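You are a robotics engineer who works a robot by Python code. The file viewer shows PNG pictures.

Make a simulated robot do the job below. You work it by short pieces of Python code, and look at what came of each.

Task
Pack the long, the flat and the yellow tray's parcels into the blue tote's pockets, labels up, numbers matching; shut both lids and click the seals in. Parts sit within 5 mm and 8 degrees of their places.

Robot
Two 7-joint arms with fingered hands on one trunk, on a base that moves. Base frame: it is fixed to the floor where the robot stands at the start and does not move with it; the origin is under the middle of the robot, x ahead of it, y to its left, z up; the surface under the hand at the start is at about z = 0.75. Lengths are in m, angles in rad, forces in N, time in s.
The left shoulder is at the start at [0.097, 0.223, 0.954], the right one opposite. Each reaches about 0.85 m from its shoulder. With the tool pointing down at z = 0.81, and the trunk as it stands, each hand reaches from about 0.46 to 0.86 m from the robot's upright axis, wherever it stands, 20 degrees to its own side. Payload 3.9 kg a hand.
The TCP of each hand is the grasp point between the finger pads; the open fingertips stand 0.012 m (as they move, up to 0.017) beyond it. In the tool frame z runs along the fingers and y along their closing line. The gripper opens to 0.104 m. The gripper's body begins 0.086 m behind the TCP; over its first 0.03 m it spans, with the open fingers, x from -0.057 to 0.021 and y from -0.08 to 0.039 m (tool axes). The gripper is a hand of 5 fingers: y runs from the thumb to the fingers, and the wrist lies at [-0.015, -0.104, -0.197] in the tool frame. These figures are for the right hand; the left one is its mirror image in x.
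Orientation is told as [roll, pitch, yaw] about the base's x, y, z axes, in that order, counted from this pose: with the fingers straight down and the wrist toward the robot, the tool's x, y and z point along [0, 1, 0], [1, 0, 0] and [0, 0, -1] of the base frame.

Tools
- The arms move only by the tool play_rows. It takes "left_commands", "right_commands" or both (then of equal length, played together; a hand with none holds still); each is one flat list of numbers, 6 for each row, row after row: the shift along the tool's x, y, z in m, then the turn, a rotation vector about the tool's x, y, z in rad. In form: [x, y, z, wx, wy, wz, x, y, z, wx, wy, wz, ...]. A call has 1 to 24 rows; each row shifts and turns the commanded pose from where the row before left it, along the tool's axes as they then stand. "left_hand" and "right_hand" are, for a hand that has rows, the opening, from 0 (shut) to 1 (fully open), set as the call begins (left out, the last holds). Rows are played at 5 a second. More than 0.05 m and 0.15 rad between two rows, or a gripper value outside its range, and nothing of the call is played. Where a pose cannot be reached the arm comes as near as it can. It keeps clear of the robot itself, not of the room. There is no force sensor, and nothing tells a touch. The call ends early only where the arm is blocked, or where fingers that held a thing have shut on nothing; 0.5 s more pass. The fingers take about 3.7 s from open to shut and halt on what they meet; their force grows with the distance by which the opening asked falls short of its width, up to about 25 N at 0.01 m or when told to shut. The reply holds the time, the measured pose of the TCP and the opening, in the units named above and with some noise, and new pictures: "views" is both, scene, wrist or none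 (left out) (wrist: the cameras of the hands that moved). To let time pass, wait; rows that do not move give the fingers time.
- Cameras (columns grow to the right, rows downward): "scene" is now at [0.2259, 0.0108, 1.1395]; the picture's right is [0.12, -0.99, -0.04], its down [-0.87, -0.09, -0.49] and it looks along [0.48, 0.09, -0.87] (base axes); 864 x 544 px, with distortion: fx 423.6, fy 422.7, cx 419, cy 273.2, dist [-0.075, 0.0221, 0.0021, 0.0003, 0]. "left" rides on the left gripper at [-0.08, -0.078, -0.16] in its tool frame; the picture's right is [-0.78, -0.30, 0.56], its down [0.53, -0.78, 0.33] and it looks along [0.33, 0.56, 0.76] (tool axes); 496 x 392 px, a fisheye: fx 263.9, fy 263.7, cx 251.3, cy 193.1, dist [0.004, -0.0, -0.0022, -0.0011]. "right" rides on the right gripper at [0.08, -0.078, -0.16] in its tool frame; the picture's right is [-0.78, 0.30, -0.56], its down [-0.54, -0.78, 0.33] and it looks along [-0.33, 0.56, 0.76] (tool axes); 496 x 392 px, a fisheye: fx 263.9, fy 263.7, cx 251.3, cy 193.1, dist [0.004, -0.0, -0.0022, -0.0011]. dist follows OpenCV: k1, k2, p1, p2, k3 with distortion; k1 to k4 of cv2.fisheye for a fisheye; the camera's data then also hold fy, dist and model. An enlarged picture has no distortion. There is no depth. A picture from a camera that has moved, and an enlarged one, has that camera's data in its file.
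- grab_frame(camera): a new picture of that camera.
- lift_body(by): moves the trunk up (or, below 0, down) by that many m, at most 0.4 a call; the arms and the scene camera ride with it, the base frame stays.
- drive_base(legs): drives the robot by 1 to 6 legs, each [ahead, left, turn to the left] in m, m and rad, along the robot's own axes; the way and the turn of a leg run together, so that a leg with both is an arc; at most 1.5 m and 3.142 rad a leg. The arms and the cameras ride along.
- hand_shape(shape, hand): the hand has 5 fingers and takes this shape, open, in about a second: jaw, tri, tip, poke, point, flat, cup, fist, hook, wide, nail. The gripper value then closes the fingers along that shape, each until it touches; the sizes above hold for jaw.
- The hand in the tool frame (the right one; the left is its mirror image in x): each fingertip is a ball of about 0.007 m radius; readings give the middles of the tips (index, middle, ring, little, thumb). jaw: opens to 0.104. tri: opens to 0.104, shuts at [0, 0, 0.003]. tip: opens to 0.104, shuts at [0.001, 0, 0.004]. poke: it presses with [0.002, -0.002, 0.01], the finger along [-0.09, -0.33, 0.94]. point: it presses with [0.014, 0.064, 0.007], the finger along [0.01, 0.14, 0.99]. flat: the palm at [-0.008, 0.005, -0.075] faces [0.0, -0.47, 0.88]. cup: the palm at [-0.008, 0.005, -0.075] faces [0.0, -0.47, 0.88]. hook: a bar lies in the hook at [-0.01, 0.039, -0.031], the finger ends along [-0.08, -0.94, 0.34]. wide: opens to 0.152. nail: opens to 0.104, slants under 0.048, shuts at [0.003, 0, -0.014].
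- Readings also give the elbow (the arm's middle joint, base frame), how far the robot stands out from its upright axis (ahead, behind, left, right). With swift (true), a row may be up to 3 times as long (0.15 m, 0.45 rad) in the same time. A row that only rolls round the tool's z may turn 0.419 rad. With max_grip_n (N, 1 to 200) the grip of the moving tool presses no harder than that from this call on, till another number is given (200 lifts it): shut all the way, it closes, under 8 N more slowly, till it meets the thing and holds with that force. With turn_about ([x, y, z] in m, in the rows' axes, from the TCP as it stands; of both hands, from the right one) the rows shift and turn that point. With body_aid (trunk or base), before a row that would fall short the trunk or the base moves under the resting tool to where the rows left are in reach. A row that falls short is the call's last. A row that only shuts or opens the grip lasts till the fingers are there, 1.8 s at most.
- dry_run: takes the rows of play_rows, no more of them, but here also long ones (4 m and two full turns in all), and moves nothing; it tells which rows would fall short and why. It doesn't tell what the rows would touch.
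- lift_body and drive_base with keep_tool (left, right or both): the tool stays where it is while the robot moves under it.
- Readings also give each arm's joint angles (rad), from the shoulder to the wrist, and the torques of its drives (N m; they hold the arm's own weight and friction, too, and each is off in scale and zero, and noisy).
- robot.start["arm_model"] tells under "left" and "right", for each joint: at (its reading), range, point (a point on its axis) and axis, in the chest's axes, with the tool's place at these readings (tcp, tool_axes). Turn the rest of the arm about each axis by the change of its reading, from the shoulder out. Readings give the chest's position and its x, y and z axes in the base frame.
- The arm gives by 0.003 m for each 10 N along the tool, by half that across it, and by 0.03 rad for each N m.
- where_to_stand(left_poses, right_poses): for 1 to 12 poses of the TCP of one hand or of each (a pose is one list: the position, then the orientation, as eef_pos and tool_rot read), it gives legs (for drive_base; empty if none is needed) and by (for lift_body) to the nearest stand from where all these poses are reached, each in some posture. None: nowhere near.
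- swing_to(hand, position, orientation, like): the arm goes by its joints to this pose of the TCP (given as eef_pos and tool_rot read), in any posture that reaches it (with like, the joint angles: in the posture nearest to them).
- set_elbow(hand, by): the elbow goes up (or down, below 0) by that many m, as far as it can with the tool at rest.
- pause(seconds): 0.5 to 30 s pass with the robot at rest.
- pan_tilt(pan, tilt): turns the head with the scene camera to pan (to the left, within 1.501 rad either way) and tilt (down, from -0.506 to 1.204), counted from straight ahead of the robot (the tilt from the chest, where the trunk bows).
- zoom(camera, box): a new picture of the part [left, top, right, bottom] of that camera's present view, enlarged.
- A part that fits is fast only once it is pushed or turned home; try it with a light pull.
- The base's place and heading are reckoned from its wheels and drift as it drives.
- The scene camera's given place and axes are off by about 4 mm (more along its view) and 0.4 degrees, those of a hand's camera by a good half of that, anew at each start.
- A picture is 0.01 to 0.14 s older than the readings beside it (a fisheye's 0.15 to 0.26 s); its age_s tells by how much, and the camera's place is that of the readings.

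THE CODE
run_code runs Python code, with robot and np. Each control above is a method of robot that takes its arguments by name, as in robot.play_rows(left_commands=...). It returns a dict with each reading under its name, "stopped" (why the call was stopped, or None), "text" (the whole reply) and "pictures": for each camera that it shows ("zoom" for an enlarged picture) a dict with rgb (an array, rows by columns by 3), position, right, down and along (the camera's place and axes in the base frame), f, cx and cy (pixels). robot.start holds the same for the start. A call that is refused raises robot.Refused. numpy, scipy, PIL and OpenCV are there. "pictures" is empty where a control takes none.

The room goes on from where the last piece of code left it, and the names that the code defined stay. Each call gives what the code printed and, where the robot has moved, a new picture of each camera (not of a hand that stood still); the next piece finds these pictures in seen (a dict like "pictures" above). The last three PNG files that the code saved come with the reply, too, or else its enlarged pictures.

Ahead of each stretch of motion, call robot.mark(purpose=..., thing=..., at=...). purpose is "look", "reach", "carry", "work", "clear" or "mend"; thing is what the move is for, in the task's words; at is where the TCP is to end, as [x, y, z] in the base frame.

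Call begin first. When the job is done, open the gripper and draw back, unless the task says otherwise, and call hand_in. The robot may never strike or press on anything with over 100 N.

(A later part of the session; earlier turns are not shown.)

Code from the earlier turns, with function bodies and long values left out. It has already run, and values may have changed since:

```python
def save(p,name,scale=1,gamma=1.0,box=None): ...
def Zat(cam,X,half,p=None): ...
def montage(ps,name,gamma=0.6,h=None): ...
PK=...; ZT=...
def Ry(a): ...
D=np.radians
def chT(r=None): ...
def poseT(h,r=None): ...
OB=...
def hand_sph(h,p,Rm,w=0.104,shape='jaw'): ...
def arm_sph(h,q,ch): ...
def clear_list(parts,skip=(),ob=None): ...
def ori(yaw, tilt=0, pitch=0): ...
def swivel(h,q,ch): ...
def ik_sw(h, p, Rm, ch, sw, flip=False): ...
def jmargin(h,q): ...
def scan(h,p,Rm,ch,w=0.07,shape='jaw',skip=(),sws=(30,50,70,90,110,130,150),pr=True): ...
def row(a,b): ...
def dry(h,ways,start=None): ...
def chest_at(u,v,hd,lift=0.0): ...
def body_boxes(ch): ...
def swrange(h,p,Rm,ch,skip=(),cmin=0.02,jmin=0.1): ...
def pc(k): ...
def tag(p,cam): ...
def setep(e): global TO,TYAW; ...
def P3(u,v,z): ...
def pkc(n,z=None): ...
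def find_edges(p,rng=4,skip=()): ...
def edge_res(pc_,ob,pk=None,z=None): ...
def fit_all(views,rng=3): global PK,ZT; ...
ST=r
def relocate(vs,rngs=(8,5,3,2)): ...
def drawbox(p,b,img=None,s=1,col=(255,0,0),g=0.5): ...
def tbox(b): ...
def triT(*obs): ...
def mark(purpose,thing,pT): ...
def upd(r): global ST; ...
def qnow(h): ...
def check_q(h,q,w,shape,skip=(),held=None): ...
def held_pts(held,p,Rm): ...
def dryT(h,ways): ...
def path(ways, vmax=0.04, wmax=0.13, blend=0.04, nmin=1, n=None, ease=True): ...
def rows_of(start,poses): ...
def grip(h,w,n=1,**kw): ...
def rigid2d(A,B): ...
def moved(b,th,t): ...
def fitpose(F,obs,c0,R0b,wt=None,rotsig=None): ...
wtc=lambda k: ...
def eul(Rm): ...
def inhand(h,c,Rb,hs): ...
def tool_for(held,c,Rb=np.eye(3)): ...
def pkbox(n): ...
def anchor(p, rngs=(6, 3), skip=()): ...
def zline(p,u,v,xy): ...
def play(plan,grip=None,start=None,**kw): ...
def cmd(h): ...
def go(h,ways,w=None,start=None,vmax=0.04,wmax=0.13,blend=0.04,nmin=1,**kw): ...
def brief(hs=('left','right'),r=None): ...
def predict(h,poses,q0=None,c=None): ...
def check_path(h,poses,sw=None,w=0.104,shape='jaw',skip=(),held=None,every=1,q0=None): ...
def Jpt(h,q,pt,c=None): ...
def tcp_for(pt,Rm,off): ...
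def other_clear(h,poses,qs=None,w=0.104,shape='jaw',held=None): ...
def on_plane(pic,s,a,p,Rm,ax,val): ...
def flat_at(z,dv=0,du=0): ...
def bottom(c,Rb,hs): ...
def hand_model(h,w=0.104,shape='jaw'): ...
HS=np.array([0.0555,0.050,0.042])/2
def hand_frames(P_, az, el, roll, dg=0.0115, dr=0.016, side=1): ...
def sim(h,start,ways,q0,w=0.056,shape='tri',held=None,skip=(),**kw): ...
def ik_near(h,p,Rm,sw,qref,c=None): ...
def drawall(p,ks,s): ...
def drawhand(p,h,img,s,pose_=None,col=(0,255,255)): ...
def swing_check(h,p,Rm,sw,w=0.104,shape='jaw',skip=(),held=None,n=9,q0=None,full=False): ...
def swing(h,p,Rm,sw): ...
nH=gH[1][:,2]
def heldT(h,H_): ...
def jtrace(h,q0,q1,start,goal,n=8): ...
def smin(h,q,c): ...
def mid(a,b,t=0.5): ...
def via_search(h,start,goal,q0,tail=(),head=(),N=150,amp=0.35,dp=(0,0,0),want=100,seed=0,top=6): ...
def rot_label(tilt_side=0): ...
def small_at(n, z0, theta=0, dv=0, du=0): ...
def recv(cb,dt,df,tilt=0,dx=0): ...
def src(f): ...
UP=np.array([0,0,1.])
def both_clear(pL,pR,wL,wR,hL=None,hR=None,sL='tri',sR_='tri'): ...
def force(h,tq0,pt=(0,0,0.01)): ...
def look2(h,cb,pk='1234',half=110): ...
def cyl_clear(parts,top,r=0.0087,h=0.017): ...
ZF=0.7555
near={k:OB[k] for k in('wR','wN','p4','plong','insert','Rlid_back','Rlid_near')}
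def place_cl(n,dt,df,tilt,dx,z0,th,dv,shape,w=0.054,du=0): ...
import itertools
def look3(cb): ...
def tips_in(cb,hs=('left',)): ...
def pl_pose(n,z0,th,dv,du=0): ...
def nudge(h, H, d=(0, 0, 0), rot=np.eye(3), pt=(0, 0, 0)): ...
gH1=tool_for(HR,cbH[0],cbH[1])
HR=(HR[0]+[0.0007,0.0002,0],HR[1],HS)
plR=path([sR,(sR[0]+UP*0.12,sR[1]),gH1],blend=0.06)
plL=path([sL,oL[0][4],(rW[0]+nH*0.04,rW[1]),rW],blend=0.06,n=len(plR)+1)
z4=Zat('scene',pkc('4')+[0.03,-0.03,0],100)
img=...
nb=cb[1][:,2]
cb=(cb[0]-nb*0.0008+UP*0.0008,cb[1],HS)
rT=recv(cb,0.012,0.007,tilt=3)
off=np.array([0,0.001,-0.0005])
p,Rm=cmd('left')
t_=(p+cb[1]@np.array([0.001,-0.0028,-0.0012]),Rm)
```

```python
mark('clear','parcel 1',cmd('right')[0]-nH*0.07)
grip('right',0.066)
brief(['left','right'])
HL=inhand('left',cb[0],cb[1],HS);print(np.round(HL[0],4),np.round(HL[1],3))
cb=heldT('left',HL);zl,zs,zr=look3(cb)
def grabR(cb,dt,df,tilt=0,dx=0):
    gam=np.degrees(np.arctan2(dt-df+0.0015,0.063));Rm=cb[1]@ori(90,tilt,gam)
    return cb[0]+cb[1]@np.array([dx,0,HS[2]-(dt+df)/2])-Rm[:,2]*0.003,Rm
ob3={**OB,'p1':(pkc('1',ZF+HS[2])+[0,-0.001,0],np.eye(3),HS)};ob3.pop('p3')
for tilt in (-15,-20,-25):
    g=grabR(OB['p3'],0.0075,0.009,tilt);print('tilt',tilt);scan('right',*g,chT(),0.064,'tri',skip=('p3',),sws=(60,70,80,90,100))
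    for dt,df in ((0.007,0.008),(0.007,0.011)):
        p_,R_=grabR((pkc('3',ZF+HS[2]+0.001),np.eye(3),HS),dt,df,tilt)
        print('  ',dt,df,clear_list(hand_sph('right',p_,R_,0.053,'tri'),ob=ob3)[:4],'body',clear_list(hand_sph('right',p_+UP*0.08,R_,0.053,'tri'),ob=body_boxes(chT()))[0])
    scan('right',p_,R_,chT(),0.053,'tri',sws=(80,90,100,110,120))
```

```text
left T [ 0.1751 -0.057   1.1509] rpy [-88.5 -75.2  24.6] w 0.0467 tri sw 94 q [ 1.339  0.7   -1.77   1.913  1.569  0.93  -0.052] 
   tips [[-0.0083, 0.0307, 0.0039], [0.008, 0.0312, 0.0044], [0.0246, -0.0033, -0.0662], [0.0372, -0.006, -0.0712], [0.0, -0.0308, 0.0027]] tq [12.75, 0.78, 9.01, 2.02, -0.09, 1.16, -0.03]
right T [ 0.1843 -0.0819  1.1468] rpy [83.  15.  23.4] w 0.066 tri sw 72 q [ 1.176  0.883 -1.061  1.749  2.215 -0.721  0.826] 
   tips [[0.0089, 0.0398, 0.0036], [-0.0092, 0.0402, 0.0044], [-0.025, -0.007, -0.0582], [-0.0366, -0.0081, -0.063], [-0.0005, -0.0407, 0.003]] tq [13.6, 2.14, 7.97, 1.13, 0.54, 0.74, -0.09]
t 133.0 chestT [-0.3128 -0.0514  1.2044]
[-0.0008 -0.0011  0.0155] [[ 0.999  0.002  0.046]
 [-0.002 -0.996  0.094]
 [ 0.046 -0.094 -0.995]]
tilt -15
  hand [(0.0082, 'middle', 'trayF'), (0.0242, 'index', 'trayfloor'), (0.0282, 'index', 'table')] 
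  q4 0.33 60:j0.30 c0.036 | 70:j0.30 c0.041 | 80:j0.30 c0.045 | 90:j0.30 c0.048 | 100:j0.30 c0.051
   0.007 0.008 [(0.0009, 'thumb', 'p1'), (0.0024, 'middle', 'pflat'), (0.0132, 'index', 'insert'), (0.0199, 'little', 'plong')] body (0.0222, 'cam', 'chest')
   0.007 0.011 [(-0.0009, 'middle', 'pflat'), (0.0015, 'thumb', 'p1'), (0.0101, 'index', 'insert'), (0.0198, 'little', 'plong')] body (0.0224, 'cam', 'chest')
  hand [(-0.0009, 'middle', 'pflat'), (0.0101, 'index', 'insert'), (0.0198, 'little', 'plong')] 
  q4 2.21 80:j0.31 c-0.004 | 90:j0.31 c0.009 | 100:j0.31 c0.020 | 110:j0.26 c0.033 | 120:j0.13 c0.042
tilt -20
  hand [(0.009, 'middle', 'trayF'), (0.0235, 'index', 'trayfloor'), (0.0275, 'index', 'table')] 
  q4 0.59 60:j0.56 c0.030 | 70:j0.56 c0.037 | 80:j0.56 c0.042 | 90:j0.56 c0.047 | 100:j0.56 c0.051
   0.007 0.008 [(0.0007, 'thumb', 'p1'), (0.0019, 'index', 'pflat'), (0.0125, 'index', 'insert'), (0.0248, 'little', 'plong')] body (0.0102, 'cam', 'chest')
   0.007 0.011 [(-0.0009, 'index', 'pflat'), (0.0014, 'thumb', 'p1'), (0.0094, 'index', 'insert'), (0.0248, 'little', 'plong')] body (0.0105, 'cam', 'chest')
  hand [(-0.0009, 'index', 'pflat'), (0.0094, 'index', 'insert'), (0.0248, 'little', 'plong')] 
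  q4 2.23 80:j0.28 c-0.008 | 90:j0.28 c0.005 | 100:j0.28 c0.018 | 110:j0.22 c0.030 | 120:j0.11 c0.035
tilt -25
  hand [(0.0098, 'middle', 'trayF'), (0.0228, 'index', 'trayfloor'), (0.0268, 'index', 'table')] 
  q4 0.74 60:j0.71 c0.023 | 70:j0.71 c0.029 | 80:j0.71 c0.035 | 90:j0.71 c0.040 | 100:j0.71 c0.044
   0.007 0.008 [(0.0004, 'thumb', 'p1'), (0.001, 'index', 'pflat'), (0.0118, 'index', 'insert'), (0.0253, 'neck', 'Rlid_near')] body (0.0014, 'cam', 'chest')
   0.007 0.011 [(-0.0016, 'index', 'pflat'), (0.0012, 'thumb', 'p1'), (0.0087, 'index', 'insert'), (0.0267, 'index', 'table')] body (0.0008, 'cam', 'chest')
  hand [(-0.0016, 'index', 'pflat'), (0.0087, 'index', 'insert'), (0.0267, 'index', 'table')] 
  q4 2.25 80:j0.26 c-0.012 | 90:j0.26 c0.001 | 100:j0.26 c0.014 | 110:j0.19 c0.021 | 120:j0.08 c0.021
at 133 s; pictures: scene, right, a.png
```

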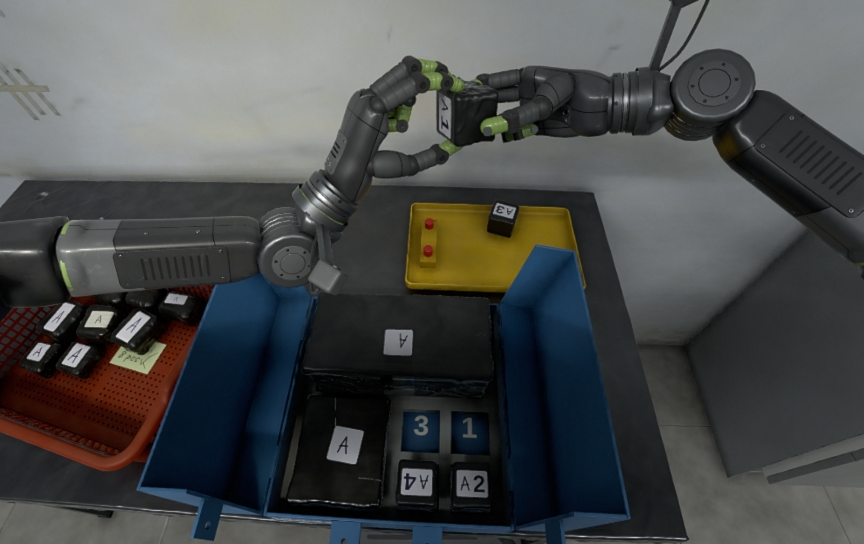

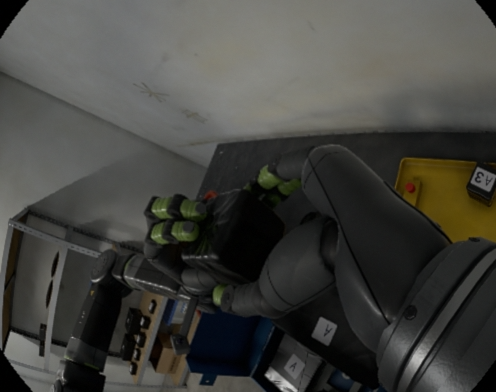

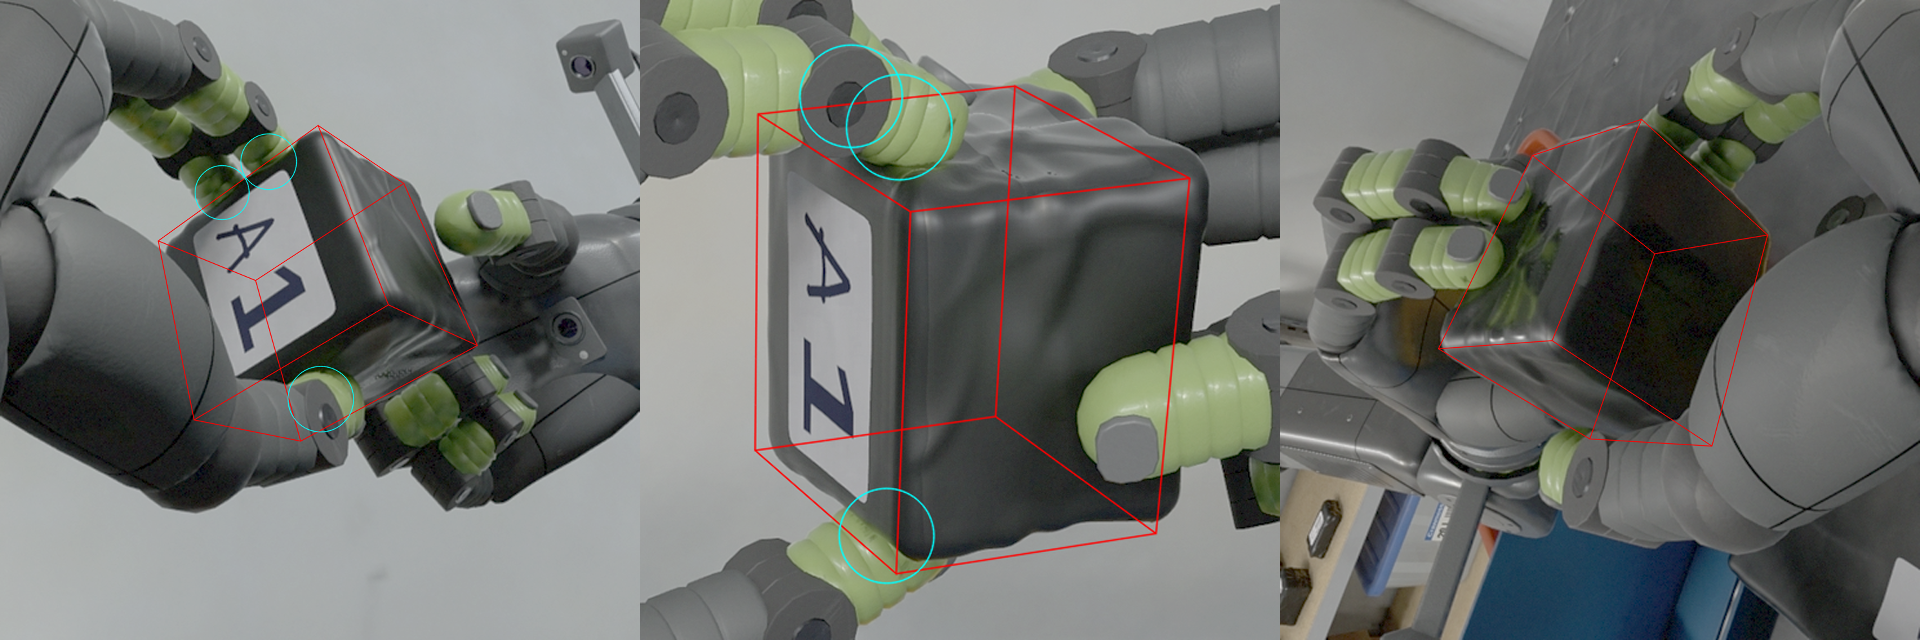

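```python
HL=(np.array([-0.0008,-0.0014,0.0162]),HL[1],HS)
for th in (8,9,10,11):
  for z0 in (0.757,0.759,0.761):
    dv=0.0027-max(0,ZT-z0)*np.tan(D(th))-0.0012
    p_,R_=pl_pose('1',z0,th,dv)
    print(th,z0,'dv %.4f'%dv,clear_list(hand_sph('left',p_,R_,0.053,'tri'),ob=near)[:3])
sR=cmd('right');sL=cmd('left')
p1=pl_pose('1',0.759,10,-0.0002)
oL=via_search('left',sL,(p1[0]+[-0.012,0.01,0.135],p1[1]),qnow('left'),tail=[(p1[0]+[-0.002,0.001,0.017],p1[1])],N=200,want=103,top=8)
g3=grabR(OB['p3'],0.007,0.0082,-18.5)
plR=path([sR,(sR[0]-nH*0.07,sR[1]),(g3[0]+UP*0.13,g3[1]),(g3[0]+UP*0.045,g3[1])],blend=0.04)
print(dryT('right',plR+[g3]).split('\n')[0],len(plR));check_path('right',plR+[g3],None,0.064,'tri',every=3,skip=('p3',))
```

```text
8 0.757 dv -0.0001 [(-0.0024, 'middle', 'wR'), (0.002, 'middle', 'Rlid_back'), (0.0059, 'little', 'plong')]
8 0.759 dv 0.0001 [(-0.0008, 'middle', 'wR'), (0.0026, 'middle', 'Rlid_back'), (0.0063, 'little', 'plong')]
8 0.761 dv 0.0004 [(0.001, 'middle', 'wR'), (0.0033, 'middle', 'Rlid_back'), (0.0068, 'little', 'plong')]
9 0.757 dv -0.0004 [(-0.0011, 'middle', 'wR'), (0.003, 'middle', 'Rlid_back'), (0.0059, 'little', 'plong')]
9 0.759 dv -0.0000 [(0.0006, 'middle', 'wR'), (0.0036, 'middle', 'Rlid_back'), (0.0063, 'little', 'plong')]
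9 0.761 dv 0.0003 [(0.0025, 'middle', 'wR'), (0.0045, 'middle', 'Rlid_back'), (0.007, 'little', 'plong')]
10 0.757 dv -0.0006 [(0.0003, 'middle', 'wR'), (0.004, 'middle', 'Rlid_back'), (0.006, 'little', 'plong')]
10 0.759 dv -0.0002 [(0.002, 'middle', 'wR'), (0.0048, 'middle', 'Rlid_back'), (0.0064, 'little', 'plong')]
10 0.761 dv 0.0001 [(0.0039, 'middle', 'wR'), (0.0058, 'middle', 'Rlid_back'), (0.0071, 'little', 'plong')]
11 0.757 dv -0.0008 [(0.0017, 'middle', 'wR'), (0.005, 'middle', 'Rlid_back'), (0.006, 'little', 'plong')]
11 0.759 dv -0.0004 [(0.0034, 'middle', 'wR'), (0.006, 'middle', 'Rlid_back'), (0.0065, 'little', 'plong')]
11 0.761 dv -0.0000 [(0.0052, 'middle', 'wR'), (0.0071, 'middle', 'Rlid_back'), (0.0072, 'little', 'plong')]
0.17 [ 0.04 -0.12  0.12] n16 sw 127 smin 0.045 dq 0.17 j 0.09 [ 1.63  0.23 -2.48  2.06  2.43  0.35 -1.1 ]
0.17 [-0.01 -0.09  0.15] n16 sw 127 smin 0.049 dq 0.16 j 0.09 [ 1.63  0.23 -2.47  2.06  2.43  0.35 -1.11]
0.21 [ 0.11 -0.1   0.15] n16 sw 126 smin 0.051 dq 0.21 j 0.11 [ 1.62  0.25 -2.46  2.06  2.47  0.34 -1.16]
0.23 [ 0.01 -0.05  0.11] n16 sw 129 smin 0.044 dq 0.15 j 0.07 [ 1.65  0.21 -2.5   2.06  2.39  0.37 -1.05]
0.25 [-0.07 -0.03  0.14] n16 sw 129 smin 0.044 dq 0.14 j 0.07 [ 1.64  0.21 -2.49  2.06  2.39  0.37 -1.05]
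0.27 [0.2  0.07 0.17] n16 sw 127 smin 0.052 dq 0.22 j 0.09 [ 1.63  0.23 -2.47  2.06  2.43  0.35 -1.11]
0.27 [ 0.11 -0.18  0.17] n16 sw 124 smin 0.055 dq 0.23 j 0.13 [ 1.6   0.27 -2.43  2.06  2.53  0.32 -1.24]
0.30 [-0.06  0.02  0.14] n16 sw 129 smin 0.045 dq 0.14 j 0.07 [ 1.65  0.21 -2.5   2.06  2.38  0.37 -1.04]
every row is in reach 21
0 [ 0.189 -0.094  1.147] sw 72 j0.62 (0.1466, 'palm', 'Rlid_far') (0.1847, 'fore', 'Rlid_far')  body 0.293
3 [ 0.231 -0.149  1.116] sw 68 j0.60 (0.1512, 'little', 'Rlid_far') (0.1847, 'upper', 'Rlid_near')  body 0.306
6 [ 0.264 -0.156  1.075] sw 66 j0.74 (0.121, 'thumb', 'Rlid_far') (0.1811, 'upper', 'Rlid_near')  body 0.296
9 [ 0.298 -0.164  1.034] sw 67 j0.77 (0.1159, 'thumb', 'Rlid_far') (0.1649, 'fore', 'wall')  body 0.287
12 [ 0.332 -0.171  0.994] sw 68 j0.82 (0.1209, 'palm', 'wall') (0.1517, 'fore', 'wall')  body 0.280
15 [ 0.365 -0.178  0.953] sw 71 j0.87 (0.1052, 'palm', 'wall') (0.1497, 'fore', 'wall')  body 0.274
18 [ 0.391 -0.184  0.879] sw 72 j0.80 (0.0682, 'cam', 'Rlid_far') (0.0989, 'fore', 'Rlid_far')  body 0.261
21 [ 0.391 -0.184  0.792] sw 68 j0.50 (0.0095, 'middle', 'trayF') (0.0378, 'fore', 'Rlid_far')  body 0.233
at 133 s; pictures: scene
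```

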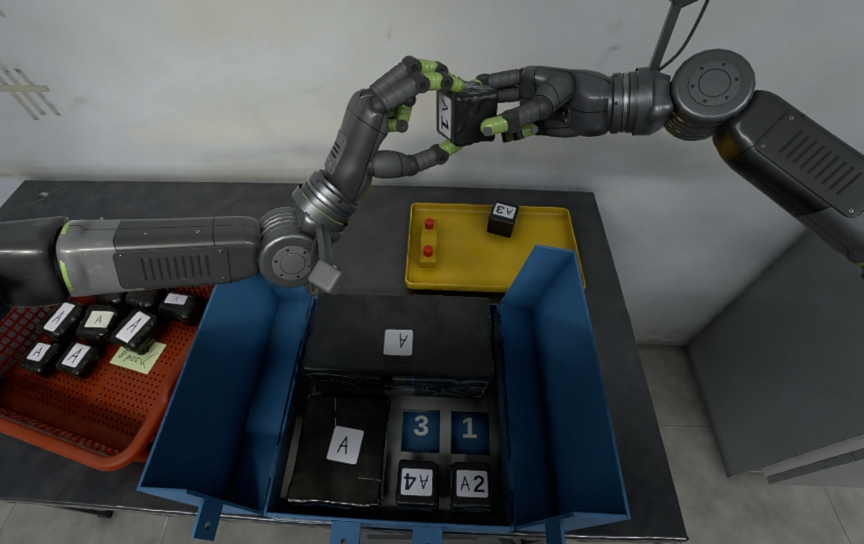

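```python
for sw in (80,90,100,110,120):
    q=ik_sw('left',*p1,chT(),sw);q2=ik_sw('left',p1[0]+UP*0.03,p1[1],chT(),sw);print(sw,np.round(q,2),clear_list(arm_sph('left',q,chT()))[0],clear_list(arm_sph('left',q2,chT()))[0])
plL=[sL]*3+path([sL,oL[6][4],(p1[0]+[-0.012,0.01,0.135],p1[1]),(p1[0]+[-0.002,0.001,0.028],p1[1])],blend=0.05)
print(len(plL),len(plR),both_clear(plL,plR,0.05,0.066,HL))
check_path('left',plL,None,0.047,'tri',held=HL,every=1)
print(np.round(predict('left',plL),2))
print(dryT('left',plL+[p1]).split('\n')[0])
```

```text
80 [ 0.98  0.57 -1.74  2.01  0.91 -0.45 -0.1 ] (-0.0083, 'fore', 'Llid_top') (0.0109, 'fore', 'Llid_top')
90 [ 1.14  0.53 -1.93  2.01  0.75 -0.34  0.17] (0.0116, 'fore', 'Llid_top') (0.032, 'fore', 'Llid_top')
100 [ 1.28  0.47 -2.1   2.01  0.42 -0.26  0.6 ] (0.0327, 'fore', 'Llid_top') (0.0536, 'fore', 'Llid_top')
110 [ 1.41  0.39 -2.26  2.01 -0.11 -0.23  1.24] (0.0537, 'fore', 'Llid_top') (0.0742, 'fore', 'Llid_top')
120 [ 1.52  0.3  -2.4   2.01 -0.58 -0.29  1.8 ] (0.0594, 'fore', 'plong') (0.0875, 'fore', 'plong')
19 21 [0.002, 0.025, 0.052, 0.064, 0.077, 0.088, 0.102, 0.122, 0.146, 0.174, 0.204, 0.236, 0.227, 0.219, 0.216, 0.23, 0.251, 0.263, 0.25, 0.237, 0.23]
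0 [ 0.177 -0.058  1.153] sw 94 j0.61 (0.0905, 'neck', 'Llid_far') (0.0691, 'fore', 'Llid_top') (0.1861, 'held', 'Rlid_far') body 0.196
1 [ 0.177 -0.058  1.153] sw 94 j0.61 (0.0905, 'neck', 'Llid_far') (0.0691, 'fore', 'Llid_top') (0.1861, 'held', 'Rlid_far') body 0.196
2 [ 0.177 -0.058  1.153] sw 94 j0.61 (0.0905, 'neck', 'Llid_far') (0.0691, 'fore', 'Llid_top') (0.1861, 'held', 'Rlid_far') body 0.196
3 [ 0.17  -0.059  1.146] sw 95 j0.59 (0.0931, 'neck', 'Llid_far') (0.0695, 'fore', 'Llid_top') (0.178, 'held', 'Rlid_far') body 0.190
4 [ 0.154 -0.061  1.13 ] sw 96 j0.52 (0.1014, 'neck', 'Llid_far') (0.0715, 'fore', 'Llid_top') (0.1614, 'held', 'Rlid_far') body 0.175
5 [ 0.137 -0.064  1.113] sw 97 j0.46 (0.1013, 'neck', 'Llid_top') (0.0752, 'fore', 'Llid_top') (0.1467, 'held', 'Rlid_far') body 0.159
6 [ 0.119 -0.067  1.096] sw 98 j0.39 (0.1038, 'neck', 'Llid_top') (0.0801, 'fore', 'Llid_top') (0.1367, 'held', 'Rlid_far') body 0.142
7 [ 0.101 -0.069  1.078] sw 99 j0.32 (0.109, 'neck', 'Llid_top') (0.0866, 'fore', 'Llid_top') (0.1318, 'held', 'Rlid_far') body 0.126
8 [ 0.083 -0.072  1.061] sw 101 j0.26 (0.1163, 'neck', 'Llid_top') (0.095, 'fore', 'Llid_top') (0.1282, 'held', 'Rlid_far') body 0.108
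9 [ 0.064 -0.075  1.042] sw 104 j0.21 (0.1244, 'neck', 'Llid_top') (0.1053, 'fore', 'Llid_top') (0.1196, 'held', 'Rlid_far') body 0.093
10 [ 0.045 -0.078  1.023] sw 108 j0.17 (0.1323, 'neck', 'Llid_top') (0.1155, 'fore', 'Llid_top') (0.1156, 'held', 'Rlid_far') body 0.081
11 [ 0.026 -0.081  1.005] sw 112 j0.16 (0.1181, 'thumb', 'plong') (0.1249, 'fore', 'Llid_top') (0.0999, 'held', 'plong') body 0.073
12 [ 0.007 -0.083  0.986] sw 117 j0.16 (0.103, 'thumb', 'plong') (0.1354, 'fore', 'Llid_top') (0.0845, 'held', 'plong') body 0.066
13 [-0.012 -0.086  0.967] sw 122 j0.17 (0.0917, 'thumb', 'plong') (0.1465, 'fore', 'Llid_top') (0.0682, 'held', 'plong') body 0.060
14 [-0.031 -0.089  0.946] sw 126 j0.18 (0.0827, 'thumb', 'plong') (0.1538, 'fore', 'Llid_near') (0.0514, 'held', 'plong') body 0.055
15 [-0.041 -0.093  0.909] sw 129 j0.15 (0.064, 'thumb', 'plong') (0.1471, 'fore', 'Llid_near') (0.0332, 'held', 'plong') body 0.054
16 [-0.039 -0.097  0.871] sw 127 j0.14 (0.0442, 'middle', 'plong') (0.1265, 'fore', 'Llid_top') (0.0296, 'held', 'plong') body 0.058
17 [-0.037 -0.099  0.84 ] sw 125 j0.13 (0.0253, 'little', 'plong') (0.0975, 'fore', 'plong') (0.0173, 'held', 'p2') body 0.064
18 [-0.035 -0.1    0.828] sw 124 j0.14 (0.0171, 'little', 'plong') (0.0862, 'fore', 'plong') (0.0183, 'held', 'p2') body 0.069
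[[ 1.34  0.69 -1.77  1.9   1.57  0.93 -0.05]
 [ 1.34  0.69 -1.77  1.9   1.57  0.93 -0.05]
 [ 1.34  0.69 -1.77  1.9   1.57  0.93 -0.05]
 [ 1.35  0.71 -1.78  1.93  1.57  0.9  -0.08]
 [ 1.37  0.75 -1.81  1.99  1.58  0.83 -0.16]
 [ 1.4   0.79 -1.85  2.06  1.61  0.74 -0.27]
 [ 1.43  0.82 -1.88  2.12  1.68  0.64 -0.4 ]
 [ 1.46  0.83 -1.91  2.19  1.79  0.56 -0.59]
 [ 1.51  0.83 -1.96  2.26  1.98  0.52 -0.82]
 [ 1.59  0.81 -2.05  2.31  2.16  0.49 -1.01]
 [ 1.69  0.76 -2.14  2.34  2.3   0.46 -1.11]
 [ 1.76  0.7  -2.21  2.35  2.41  0.42 -1.16]
 [ 1.84  0.62 -2.28  2.35  2.5   0.38 -1.18]
 [ 1.9   0.52 -2.33  2.35  2.58  0.35 -1.19]
 [ 1.94  0.4  -2.38  2.33  2.65  0.32 -1.18]
 [ 1.88  0.31 -2.41  2.27  2.66  0.31 -1.19]
 [ 1.77  0.28 -2.43  2.19  2.61  0.33 -1.22]
 [ 1.67  0.27 -2.43  2.11  2.57  0.32 -1.24]
 [ 1.63  0.27 -2.43  2.08  2.55  0.32 -1.24]]
every row is in reach
at 133 s; pictures: scene
```

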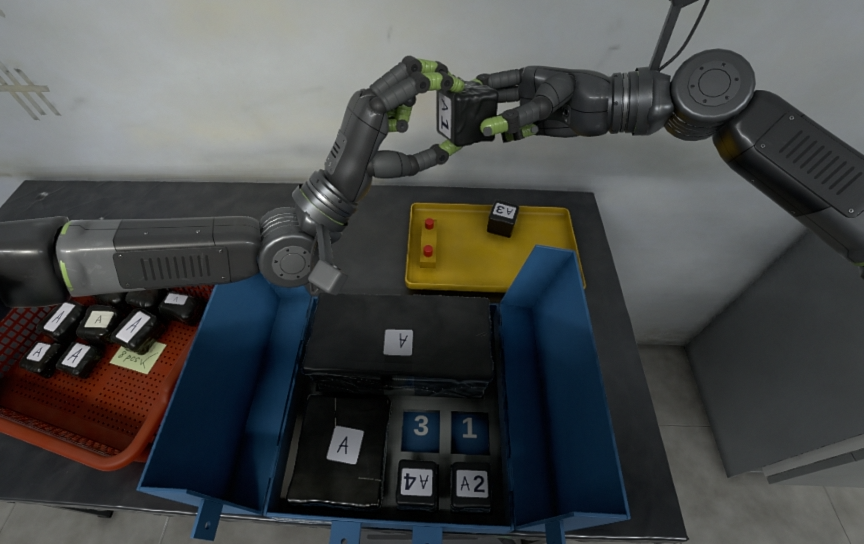

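```python
out=[];c=chT();q0=qnow('left')
for u_,z_,t_,pt_ in itertools.product((-0.03,0.0,0.03),(0.97,1.0),(-20,-14,-8),(0,15,30)):
    via=(np.array([u_,-0.08,z_+u_*0.6]),ori(-90,t_,pt_))
    pl=path([sL,via,(p1[0]+[-0.012,0.01,0.115],p1[1]@Ry(D(0))),(p1[0]+[-0.002,0.001,0.022],p1[1])],blend=0.05);qs=predict('left',pl,q0,c)
    dq=np.abs(np.diff([q0]+qs,axis=0)).max()
    out.append((round(dq,2),len(pl),round(swivel('left',qs[-1],c)),round(min(jmargin('left',q) for q in qs),2),round(min(smin('left',q,c) for q in qs),3),(u_,z_,t_,pt_),np.round(qs[-1],2),via))
out.sort(key=lambda o:o[0]+o[1]*0.02)
for o in out:
    if o[6][5]<0 and o[2]>=98:print(*o[:7])
print(np.round(p1[1],2),np.round(ori(-90,3,15),2))
```

```text
0.28 17 98 0.13 0.064 (-0.03, 1.0, -20, 30) [ 1.3   0.5  -2.06  2.07  0.53 -0.3   0.51]
0.29 17 98 0.17 0.059 (0.03, 1.0, -8, 30) [ 1.29  0.51 -2.04  2.07  0.56 -0.31  0.47]
0.3 17 98 0.12 0.063 (-0.03, 0.97, -20, 30) [ 1.29  0.51 -2.05  2.07  0.56 -0.31  0.47]
0.3 18 99 0.05 0.064 (-0.03, 0.97, -20, 15) [ 1.31  0.5  -2.07  2.07  0.51 -0.3   0.53]
0.3 18 100 0.13 0.068 (0.0, 1.0, -20, 30) [ 1.32  0.5  -2.08  2.07  0.49 -0.29  0.56]
0.3 18 99 0.06 0.059 (0.03, 1.0, -8, 15) [ 1.32  0.5  -2.07  2.07  0.5  -0.29  0.55]
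0.26 20 103 0.0 0.054 (-0.03, 0.97, -20, 0) [ 1.37  0.47 -2.13  2.07  0.36 -0.27  0.73]
0.32 17 99 0.11 0.069 (0.0, 0.97, -20, 30) [ 1.31  0.5  -2.07  2.07  0.52 -0.3   0.53]
0.31 18 100 0.05 0.065 (-0.03, 1.0, -20, 15) [ 1.32  0.49 -2.08  2.07  0.49 -0.29  0.56]
0.31 18 100 0.11 0.071 (0.03, 0.97, -20, 30) [ 1.32  0.49 -2.08  2.07  0.49 -0.29  0.57]
0.27 20 105 0.0 0.057 (0.0, 0.97, -20, 0) [ 1.39  0.45 -2.17  2.07  0.26 -0.26  0.85]
0.33 17 98 0.15 0.061 (0.0, 1.0, -14, 30) [ 1.29  0.51 -2.05  2.07  0.55 -0.3   0.48]
0.33 17 99 0.13 0.065 (0.03, 1.0, -14, 30) [ 1.31  0.5  -2.07  2.07  0.51 -0.29  0.54]
0.32 18 100 0.03 0.07 (0.0, 0.97, -20, 15) [ 1.33  0.49 -2.09  2.07  0.47 -0.29  0.59]
0.32 18 98 0.09 0.055 (0.0, 1.0, -8, 15) [ 1.3   0.51 -2.05  2.07  0.55 -0.3   0.49]
0.32 18 101 0.12 0.072 (0.03, 1.0, -20, 30) [ 1.33  0.49 -2.09  2.07  0.46 -0.29  0.6 ]
0.28 20 106 0.0 0.06 (0.03, 0.97, -20, 0) [ 1.41  0.44 -2.19  2.07  0.2  -0.26  0.92]
0.34 17 98 0.13 0.064 (0.03, 0.97, -14, 30) [ 1.3   0.5  -2.06  2.07  0.54 -0.3   0.5 ]
0.29 20 103 0.0 0.052 (-0.03, 1.0, -20, 0) [ 1.36  0.47 -2.13  2.07  0.37 -0.27  0.72]
0.35 17 98 0.1 0.056 (-0.03, 1.0, -14, 15) [ 1.3   0.51 -2.05  2.07  0.55 -0.3   0.49]
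0.35 17 99 0.06 0.063 (0.0, 0.97, -14, 15) [ 1.31  0.5  -2.06  2.07  0.52 -0.3   0.52]
0.29 20 105 0.0 0.055 (0.0, 1.0, -20, 0) [ 1.39  0.45 -2.17  2.07  0.26 -0.26  0.85]
0.33 18 98 0.06 0.059 (0.03, 0.97, -8, 15) [ 1.3   0.5  -2.06  2.07  0.54 -0.3   0.51]
0.31 19 101 0.03 0.065 (0.03, 1.0, -14, 15) [ 1.33  0.49 -2.1   2.07  0.45 -0.28  0.61]
0.29 20 104 0.0 0.047 (0.03, 1.0, -8, 0) [ 1.38  0.46 -2.15  2.07  0.32 -0.27  0.78]
0.3 20 103 0.0 0.051 (0.0, 0.97, -14, 0) [ 1.37  0.47 -2.14  2.07  0.34 -0.27  0.75]
0.34 18 101 0.03 0.068 (0.0, 1.0, -20, 15) [ 1.34  0.49 -2.1   2.07  0.45 -0.28  0.61]
0.3 20 105 0.0 0.054 (0.03, 0.97, -14, 0) [ 1.4   0.45 -2.17  2.07  0.24 -0.26  0.86]
0.3 20 103 0.0 0.048 (0.03, 0.97, -8, 0) [ 1.37  0.47 -2.13  2.07  0.35 -0.27  0.74]
0.3 20 106 0.0 0.052 (0.03, 1.0, -14, 0) [ 1.4   0.45 -2.17  2.07  0.24 -0.26  0.88]
0.33 19 99 0.0 0.046 (-0.03, 0.97, -14, 0) [ 1.31  0.5  -2.07  2.07  0.51 -0.29  0.54]
0.31 20 100 0.0 0.044 (-0.03, 1.0, -14, 0) [ 1.33  0.49 -2.09  2.07  0.46 -0.29  0.6 ]
0.31 20 103 0.0 0.05 (0.0, 1.0, -14, 0) [ 1.37  0.47 -2.14  2.07  0.33 -0.27  0.76]
0.35 18 99 0.05 0.062 (0.0, 1.0, -14, 15) [ 1.32  0.5  -2.08  2.07  0.5  -0.29  0.55]
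0.35 18 100 0.03 0.066 (0.03, 0.97, -14, 15) [ 1.32  0.49 -2.08  2.07  0.49 -0.29  0.57]
0.29 21 107 0.0 0.057 (0.03, 1.0, -20, 0) [ 1.42  0.44 -2.19  2.07  0.17 -0.25  0.96]
0.36 18 101 0.01 0.072 (0.03, 0.97, -20, 15) [ 1.34  0.48 -2.1   2.07  0.43 -0.28  0.64]
0.34 19 102 0.03 0.069 (0.03, 1.0, -20, 15) [ 1.35  0.48 -2.11  2.07  0.41 -0.28  0.67]
0.37 19 101 0.0 0.041 (0.0, 1.0, -8, 0) [ 1.34  0.48 -2.1   2.07  0.44 -0.28  0.63]
0.4 19 99 0.0 0.043 (0.0, 0.97, -8, 0) [ 1.31  0.5  -2.07  2.07  0.51 -0.29  0.54]
0.42 19 98 0.07 0.034 (-0.03, 0.97, -8, 0) [ 1.3   0.5  -2.05  2.07  0.54 -0.3   0.49]
0.44 19 99 0.04 0.034 (-0.03, 1.0, -8, 0) [ 1.31  0.5  -2.06  2.07  0.52 -0.3   0.52]
[[ 1.   -0.    0.05]
 [ 0.01 -0.96 -0.26]
 [ 0.05  0.27 -0.96]] [[ 1.    0.    0.05]
 [ 0.01 -0.97 -0.26]
 [ 0.05  0.26 -0.96]]
at 133 s; pictures: none, as the robot has not moved
```

```python
mark('carry','parcel 1',p1[0])
plL=[sL]*3+path([sL,oL[6][4],(p1[0]+[-0.012,0.01,0.135],p1[1]),(p1[0]+[-0.001,0.001,0.024],p1[1])],blend=0.05,n=18)
play({'left':plL,'right':plR},{'right':0.063})
brief(['left','right'])
cb=heldT('left',HL);print(np.round(bottom(*cb),4),PK['1'])
zl,zs=look2('left',cb,'13',half=90)
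zr=Zat('right',pc('3'),100);zs2=Zat('scene',pc('3'),70)
montage([drawall(zr,['p3'],2),drawall(zs2,['p3'],2)],'b.png',gamma=1,h=760)
```

```text
left err mm [ 1.2  0.7 -1.2] deg [ 0.14 -0.12  0.12]
right err mm [-1.   3.6 -1.1] deg [ 0.08  0.03 -0.05]
["left joints allow a turn about the tool's z of: [4.189, -0.524]", "right joints allow a turn about the tool's z of: [0.349, -0.349]"]
left T [-0.0333 -0.0995  0.8228] rpy [  2.8 -15.2 -90.1] w 0.0452 tri sw 125 q [ 1.625  0.262 -2.442  2.075  2.522  0.333 -1.216] 
   tips [[-0.0085, 0.0295, 0.003], [0.0081, 0.0291, 0.0039], [0.0246, -0.0033, -0.0662], [0.0372, -0.006, -0.0712], [0.0015, -0.0314, 0.0033]] tq [12.22, 0.33, 6.21, 2.06, -0.04, 0.65, -0.01]
right T [ 0.39   -0.1801  0.8356] rpy [-18.4  -0.3  71.7] w 0.0629 tri sw 71 q [ 1.166  0.372 -1.201  0.756  1.576 -0.806 -1.171] 
   tips [[0.0093, 0.0399, 0.0049], [-0.0085, 0.0388, 0.0042], [-0.0253, -0.0066, -0.0543], [-0.0367, -0.0082, -0.0621], [-0.0004, -0.0388, 0.0032]] tq [18.04, 1.55, 4.89, 2.69, 0.32, 0.75, 0.11]
t 137.8 chestT [-0.3114 -0.0512  1.2052]
[[-0.0056 -0.0813  0.7819]
 [-0.0055 -0.1306  0.7904]
 [-0.0611 -0.0815  0.7818]
 [-0.061  -0.1307  0.7903]] [-0.0643 -0.0028 -0.1358 -0.0801]
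at 138 s; pictures: scene, right, left, a.png, b.png
```

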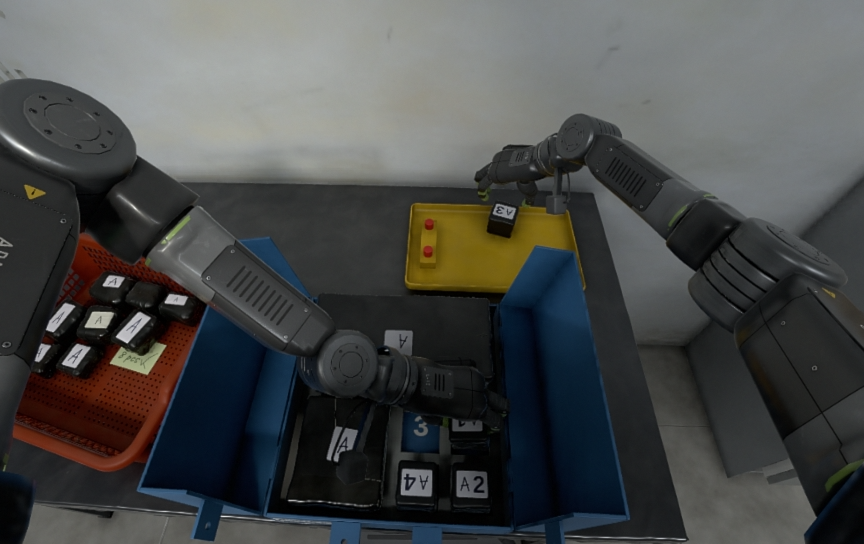

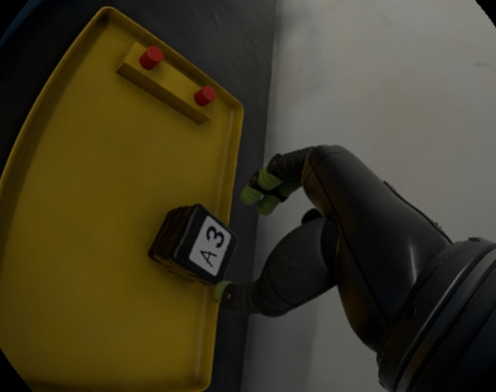

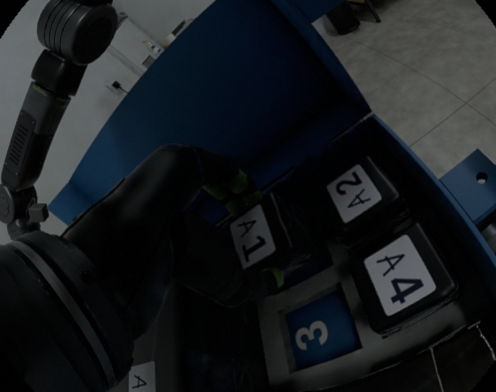

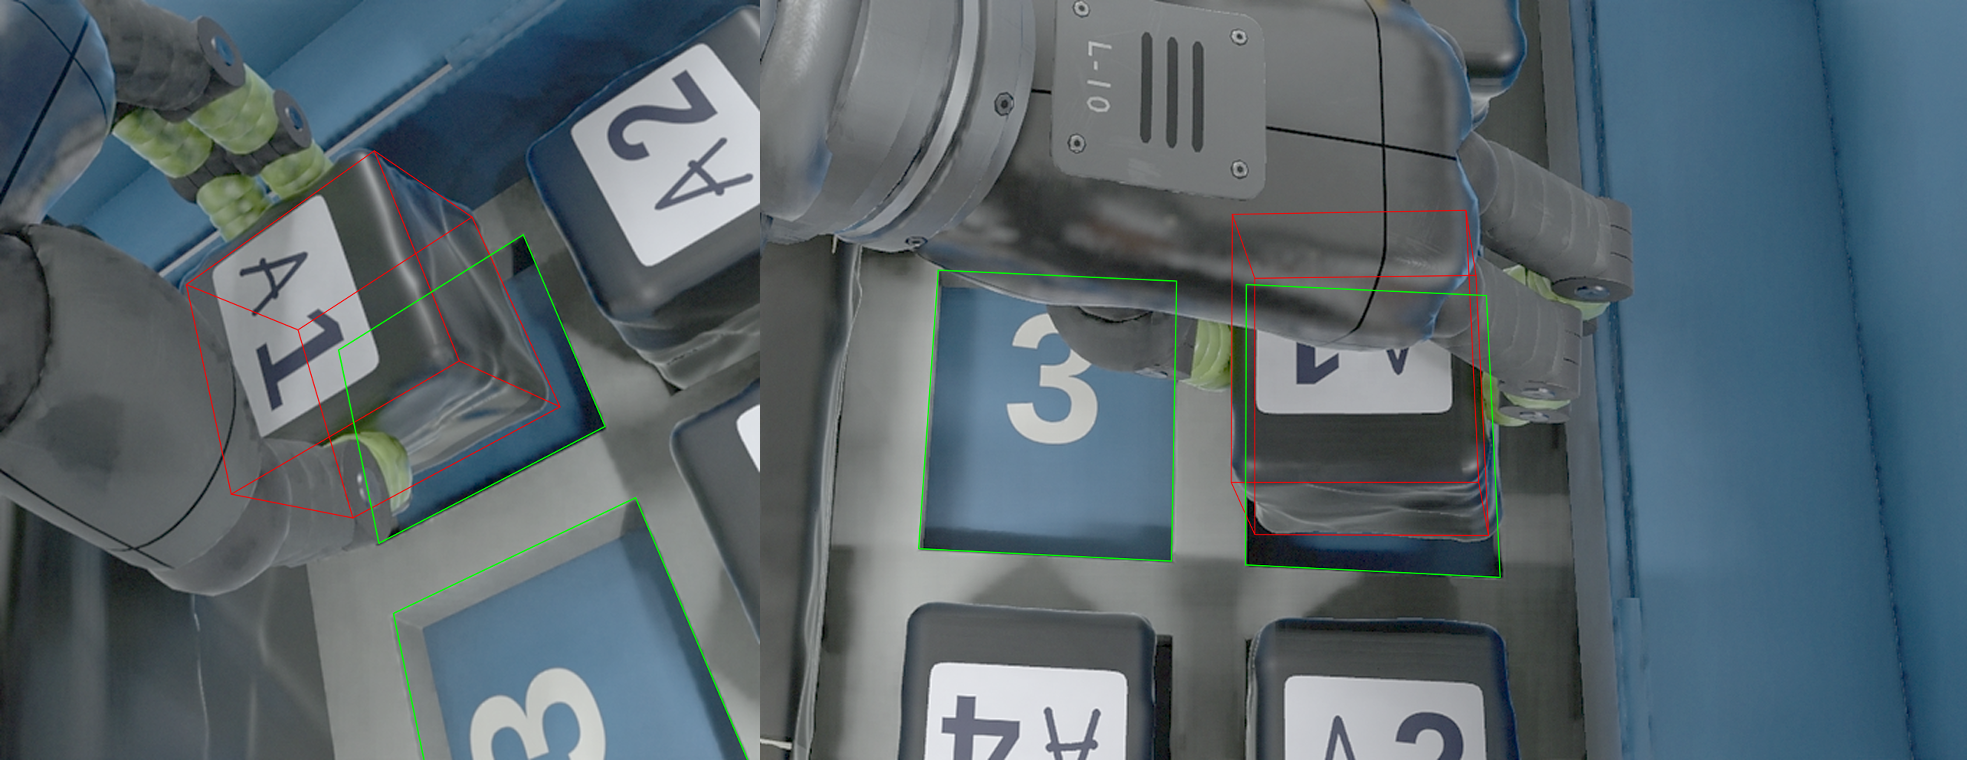

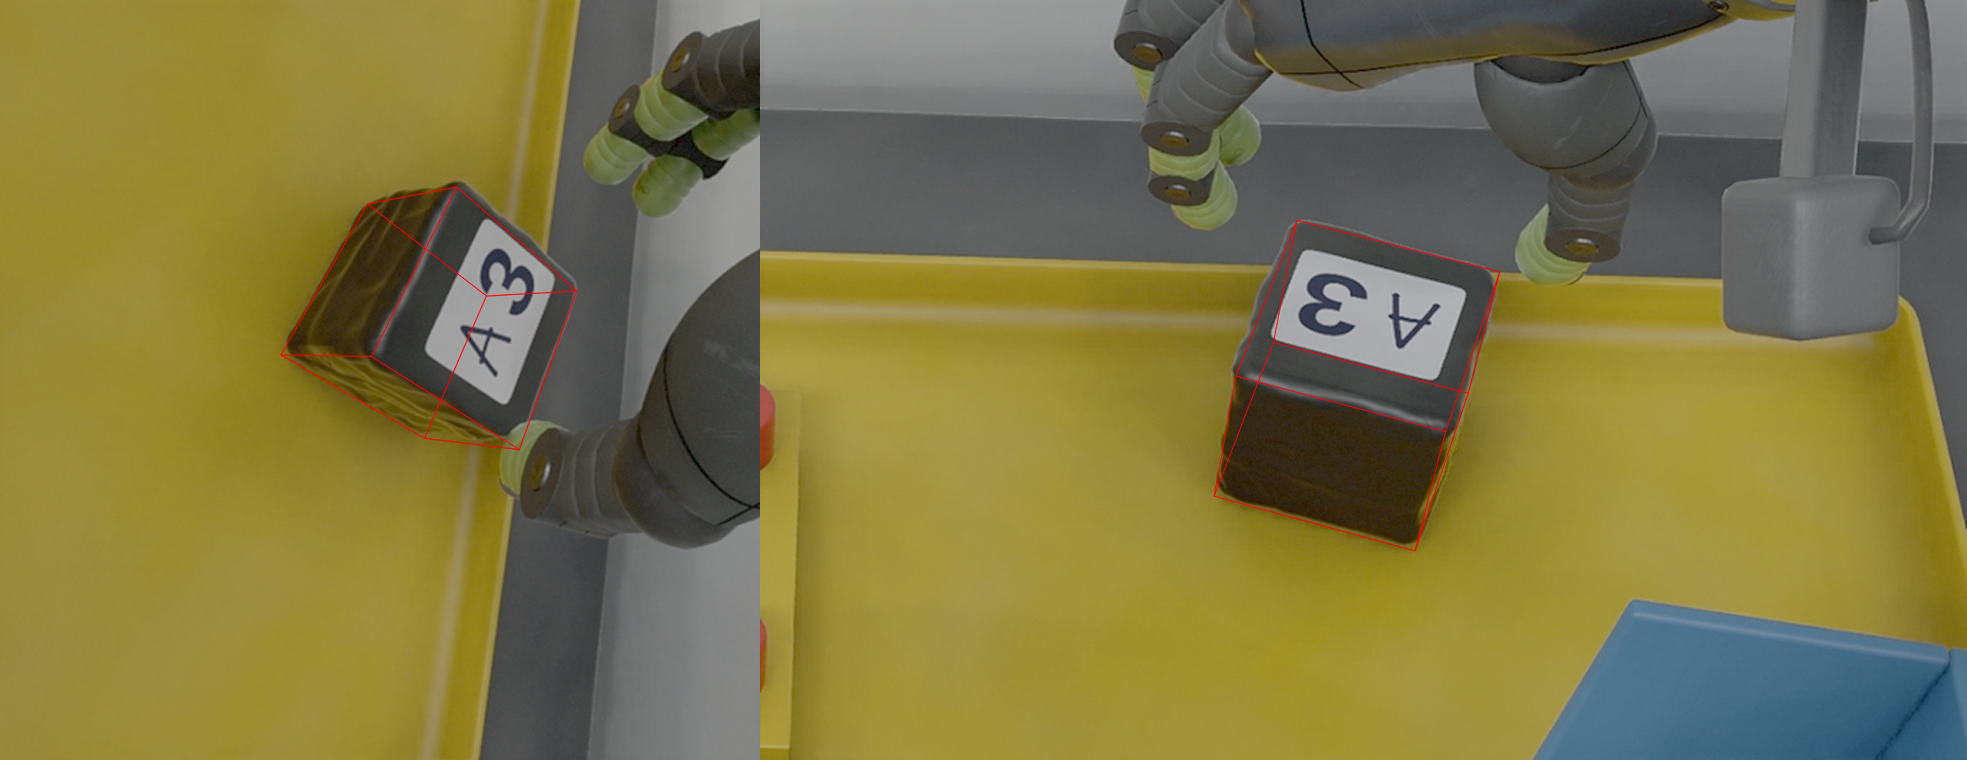

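```python
tq0=np.array(ST['left_joint torques'])
t_=nudge('left',HL,(-0.0002,-0.0007,-0.023))
go('left',[t_],vmax=0.011)
brief(['left']);print(force('left',tq0))
cb=heldT('left',HL);print(np.round(bottom(*cb),4),PK['1'])
print([clear_list(hand_sph('left',*poseT('left'),w,'tri'),ob=near)[:2] for w in(0.047,0.053)])
zl,zs=look2('left',cb,'1',half=80)
```

```text
left err mm [ 1.5 -0.1 -0.8] deg [-0.09 -0.23  0.04]
["left joints allow a turn about the tool's z of: [4.189, -0.698]"]
left T [-0.0332 -0.101   0.8002] rpy [  2.9 -15.5 -90.2] w 0.0452 tri sw 123 q [ 1.55   0.262 -2.442  2.014  2.473  0.328 -1.218] 
   tips [[-0.0087, 0.031, 0.0039], [0.0085, 0.031, 0.0043], [0.0246, -0.0033, -0.0662], [0.0372, -0.006, -0.0712], [-0.0004, -0.031, 0.0034]] tq [11.7, 0.47, 5.6, 1.31, -0.03, 0.64, 0.0]
t 139.1 chestT [-0.3116 -0.0512  1.2052]
[ 0.7 -0.7 -3. ]
[[-0.0053 -0.083   0.7592]
 [-0.0053 -0.1323  0.768 ]
 [-0.0608 -0.0831  0.759 ]
 [-0.0608 -0.1323  0.7678]] [-0.0643 -0.0028 -0.1358 -0.0801]
[[(0.0028, 'middle', 'wR'), (0.0065, 'little', 'plong')], [(0.0024, 'middle', 'wR'), (0.0051, 'middle', 'Rlid_back')]]
at 139 s; pictures: scene, left, a.png
```

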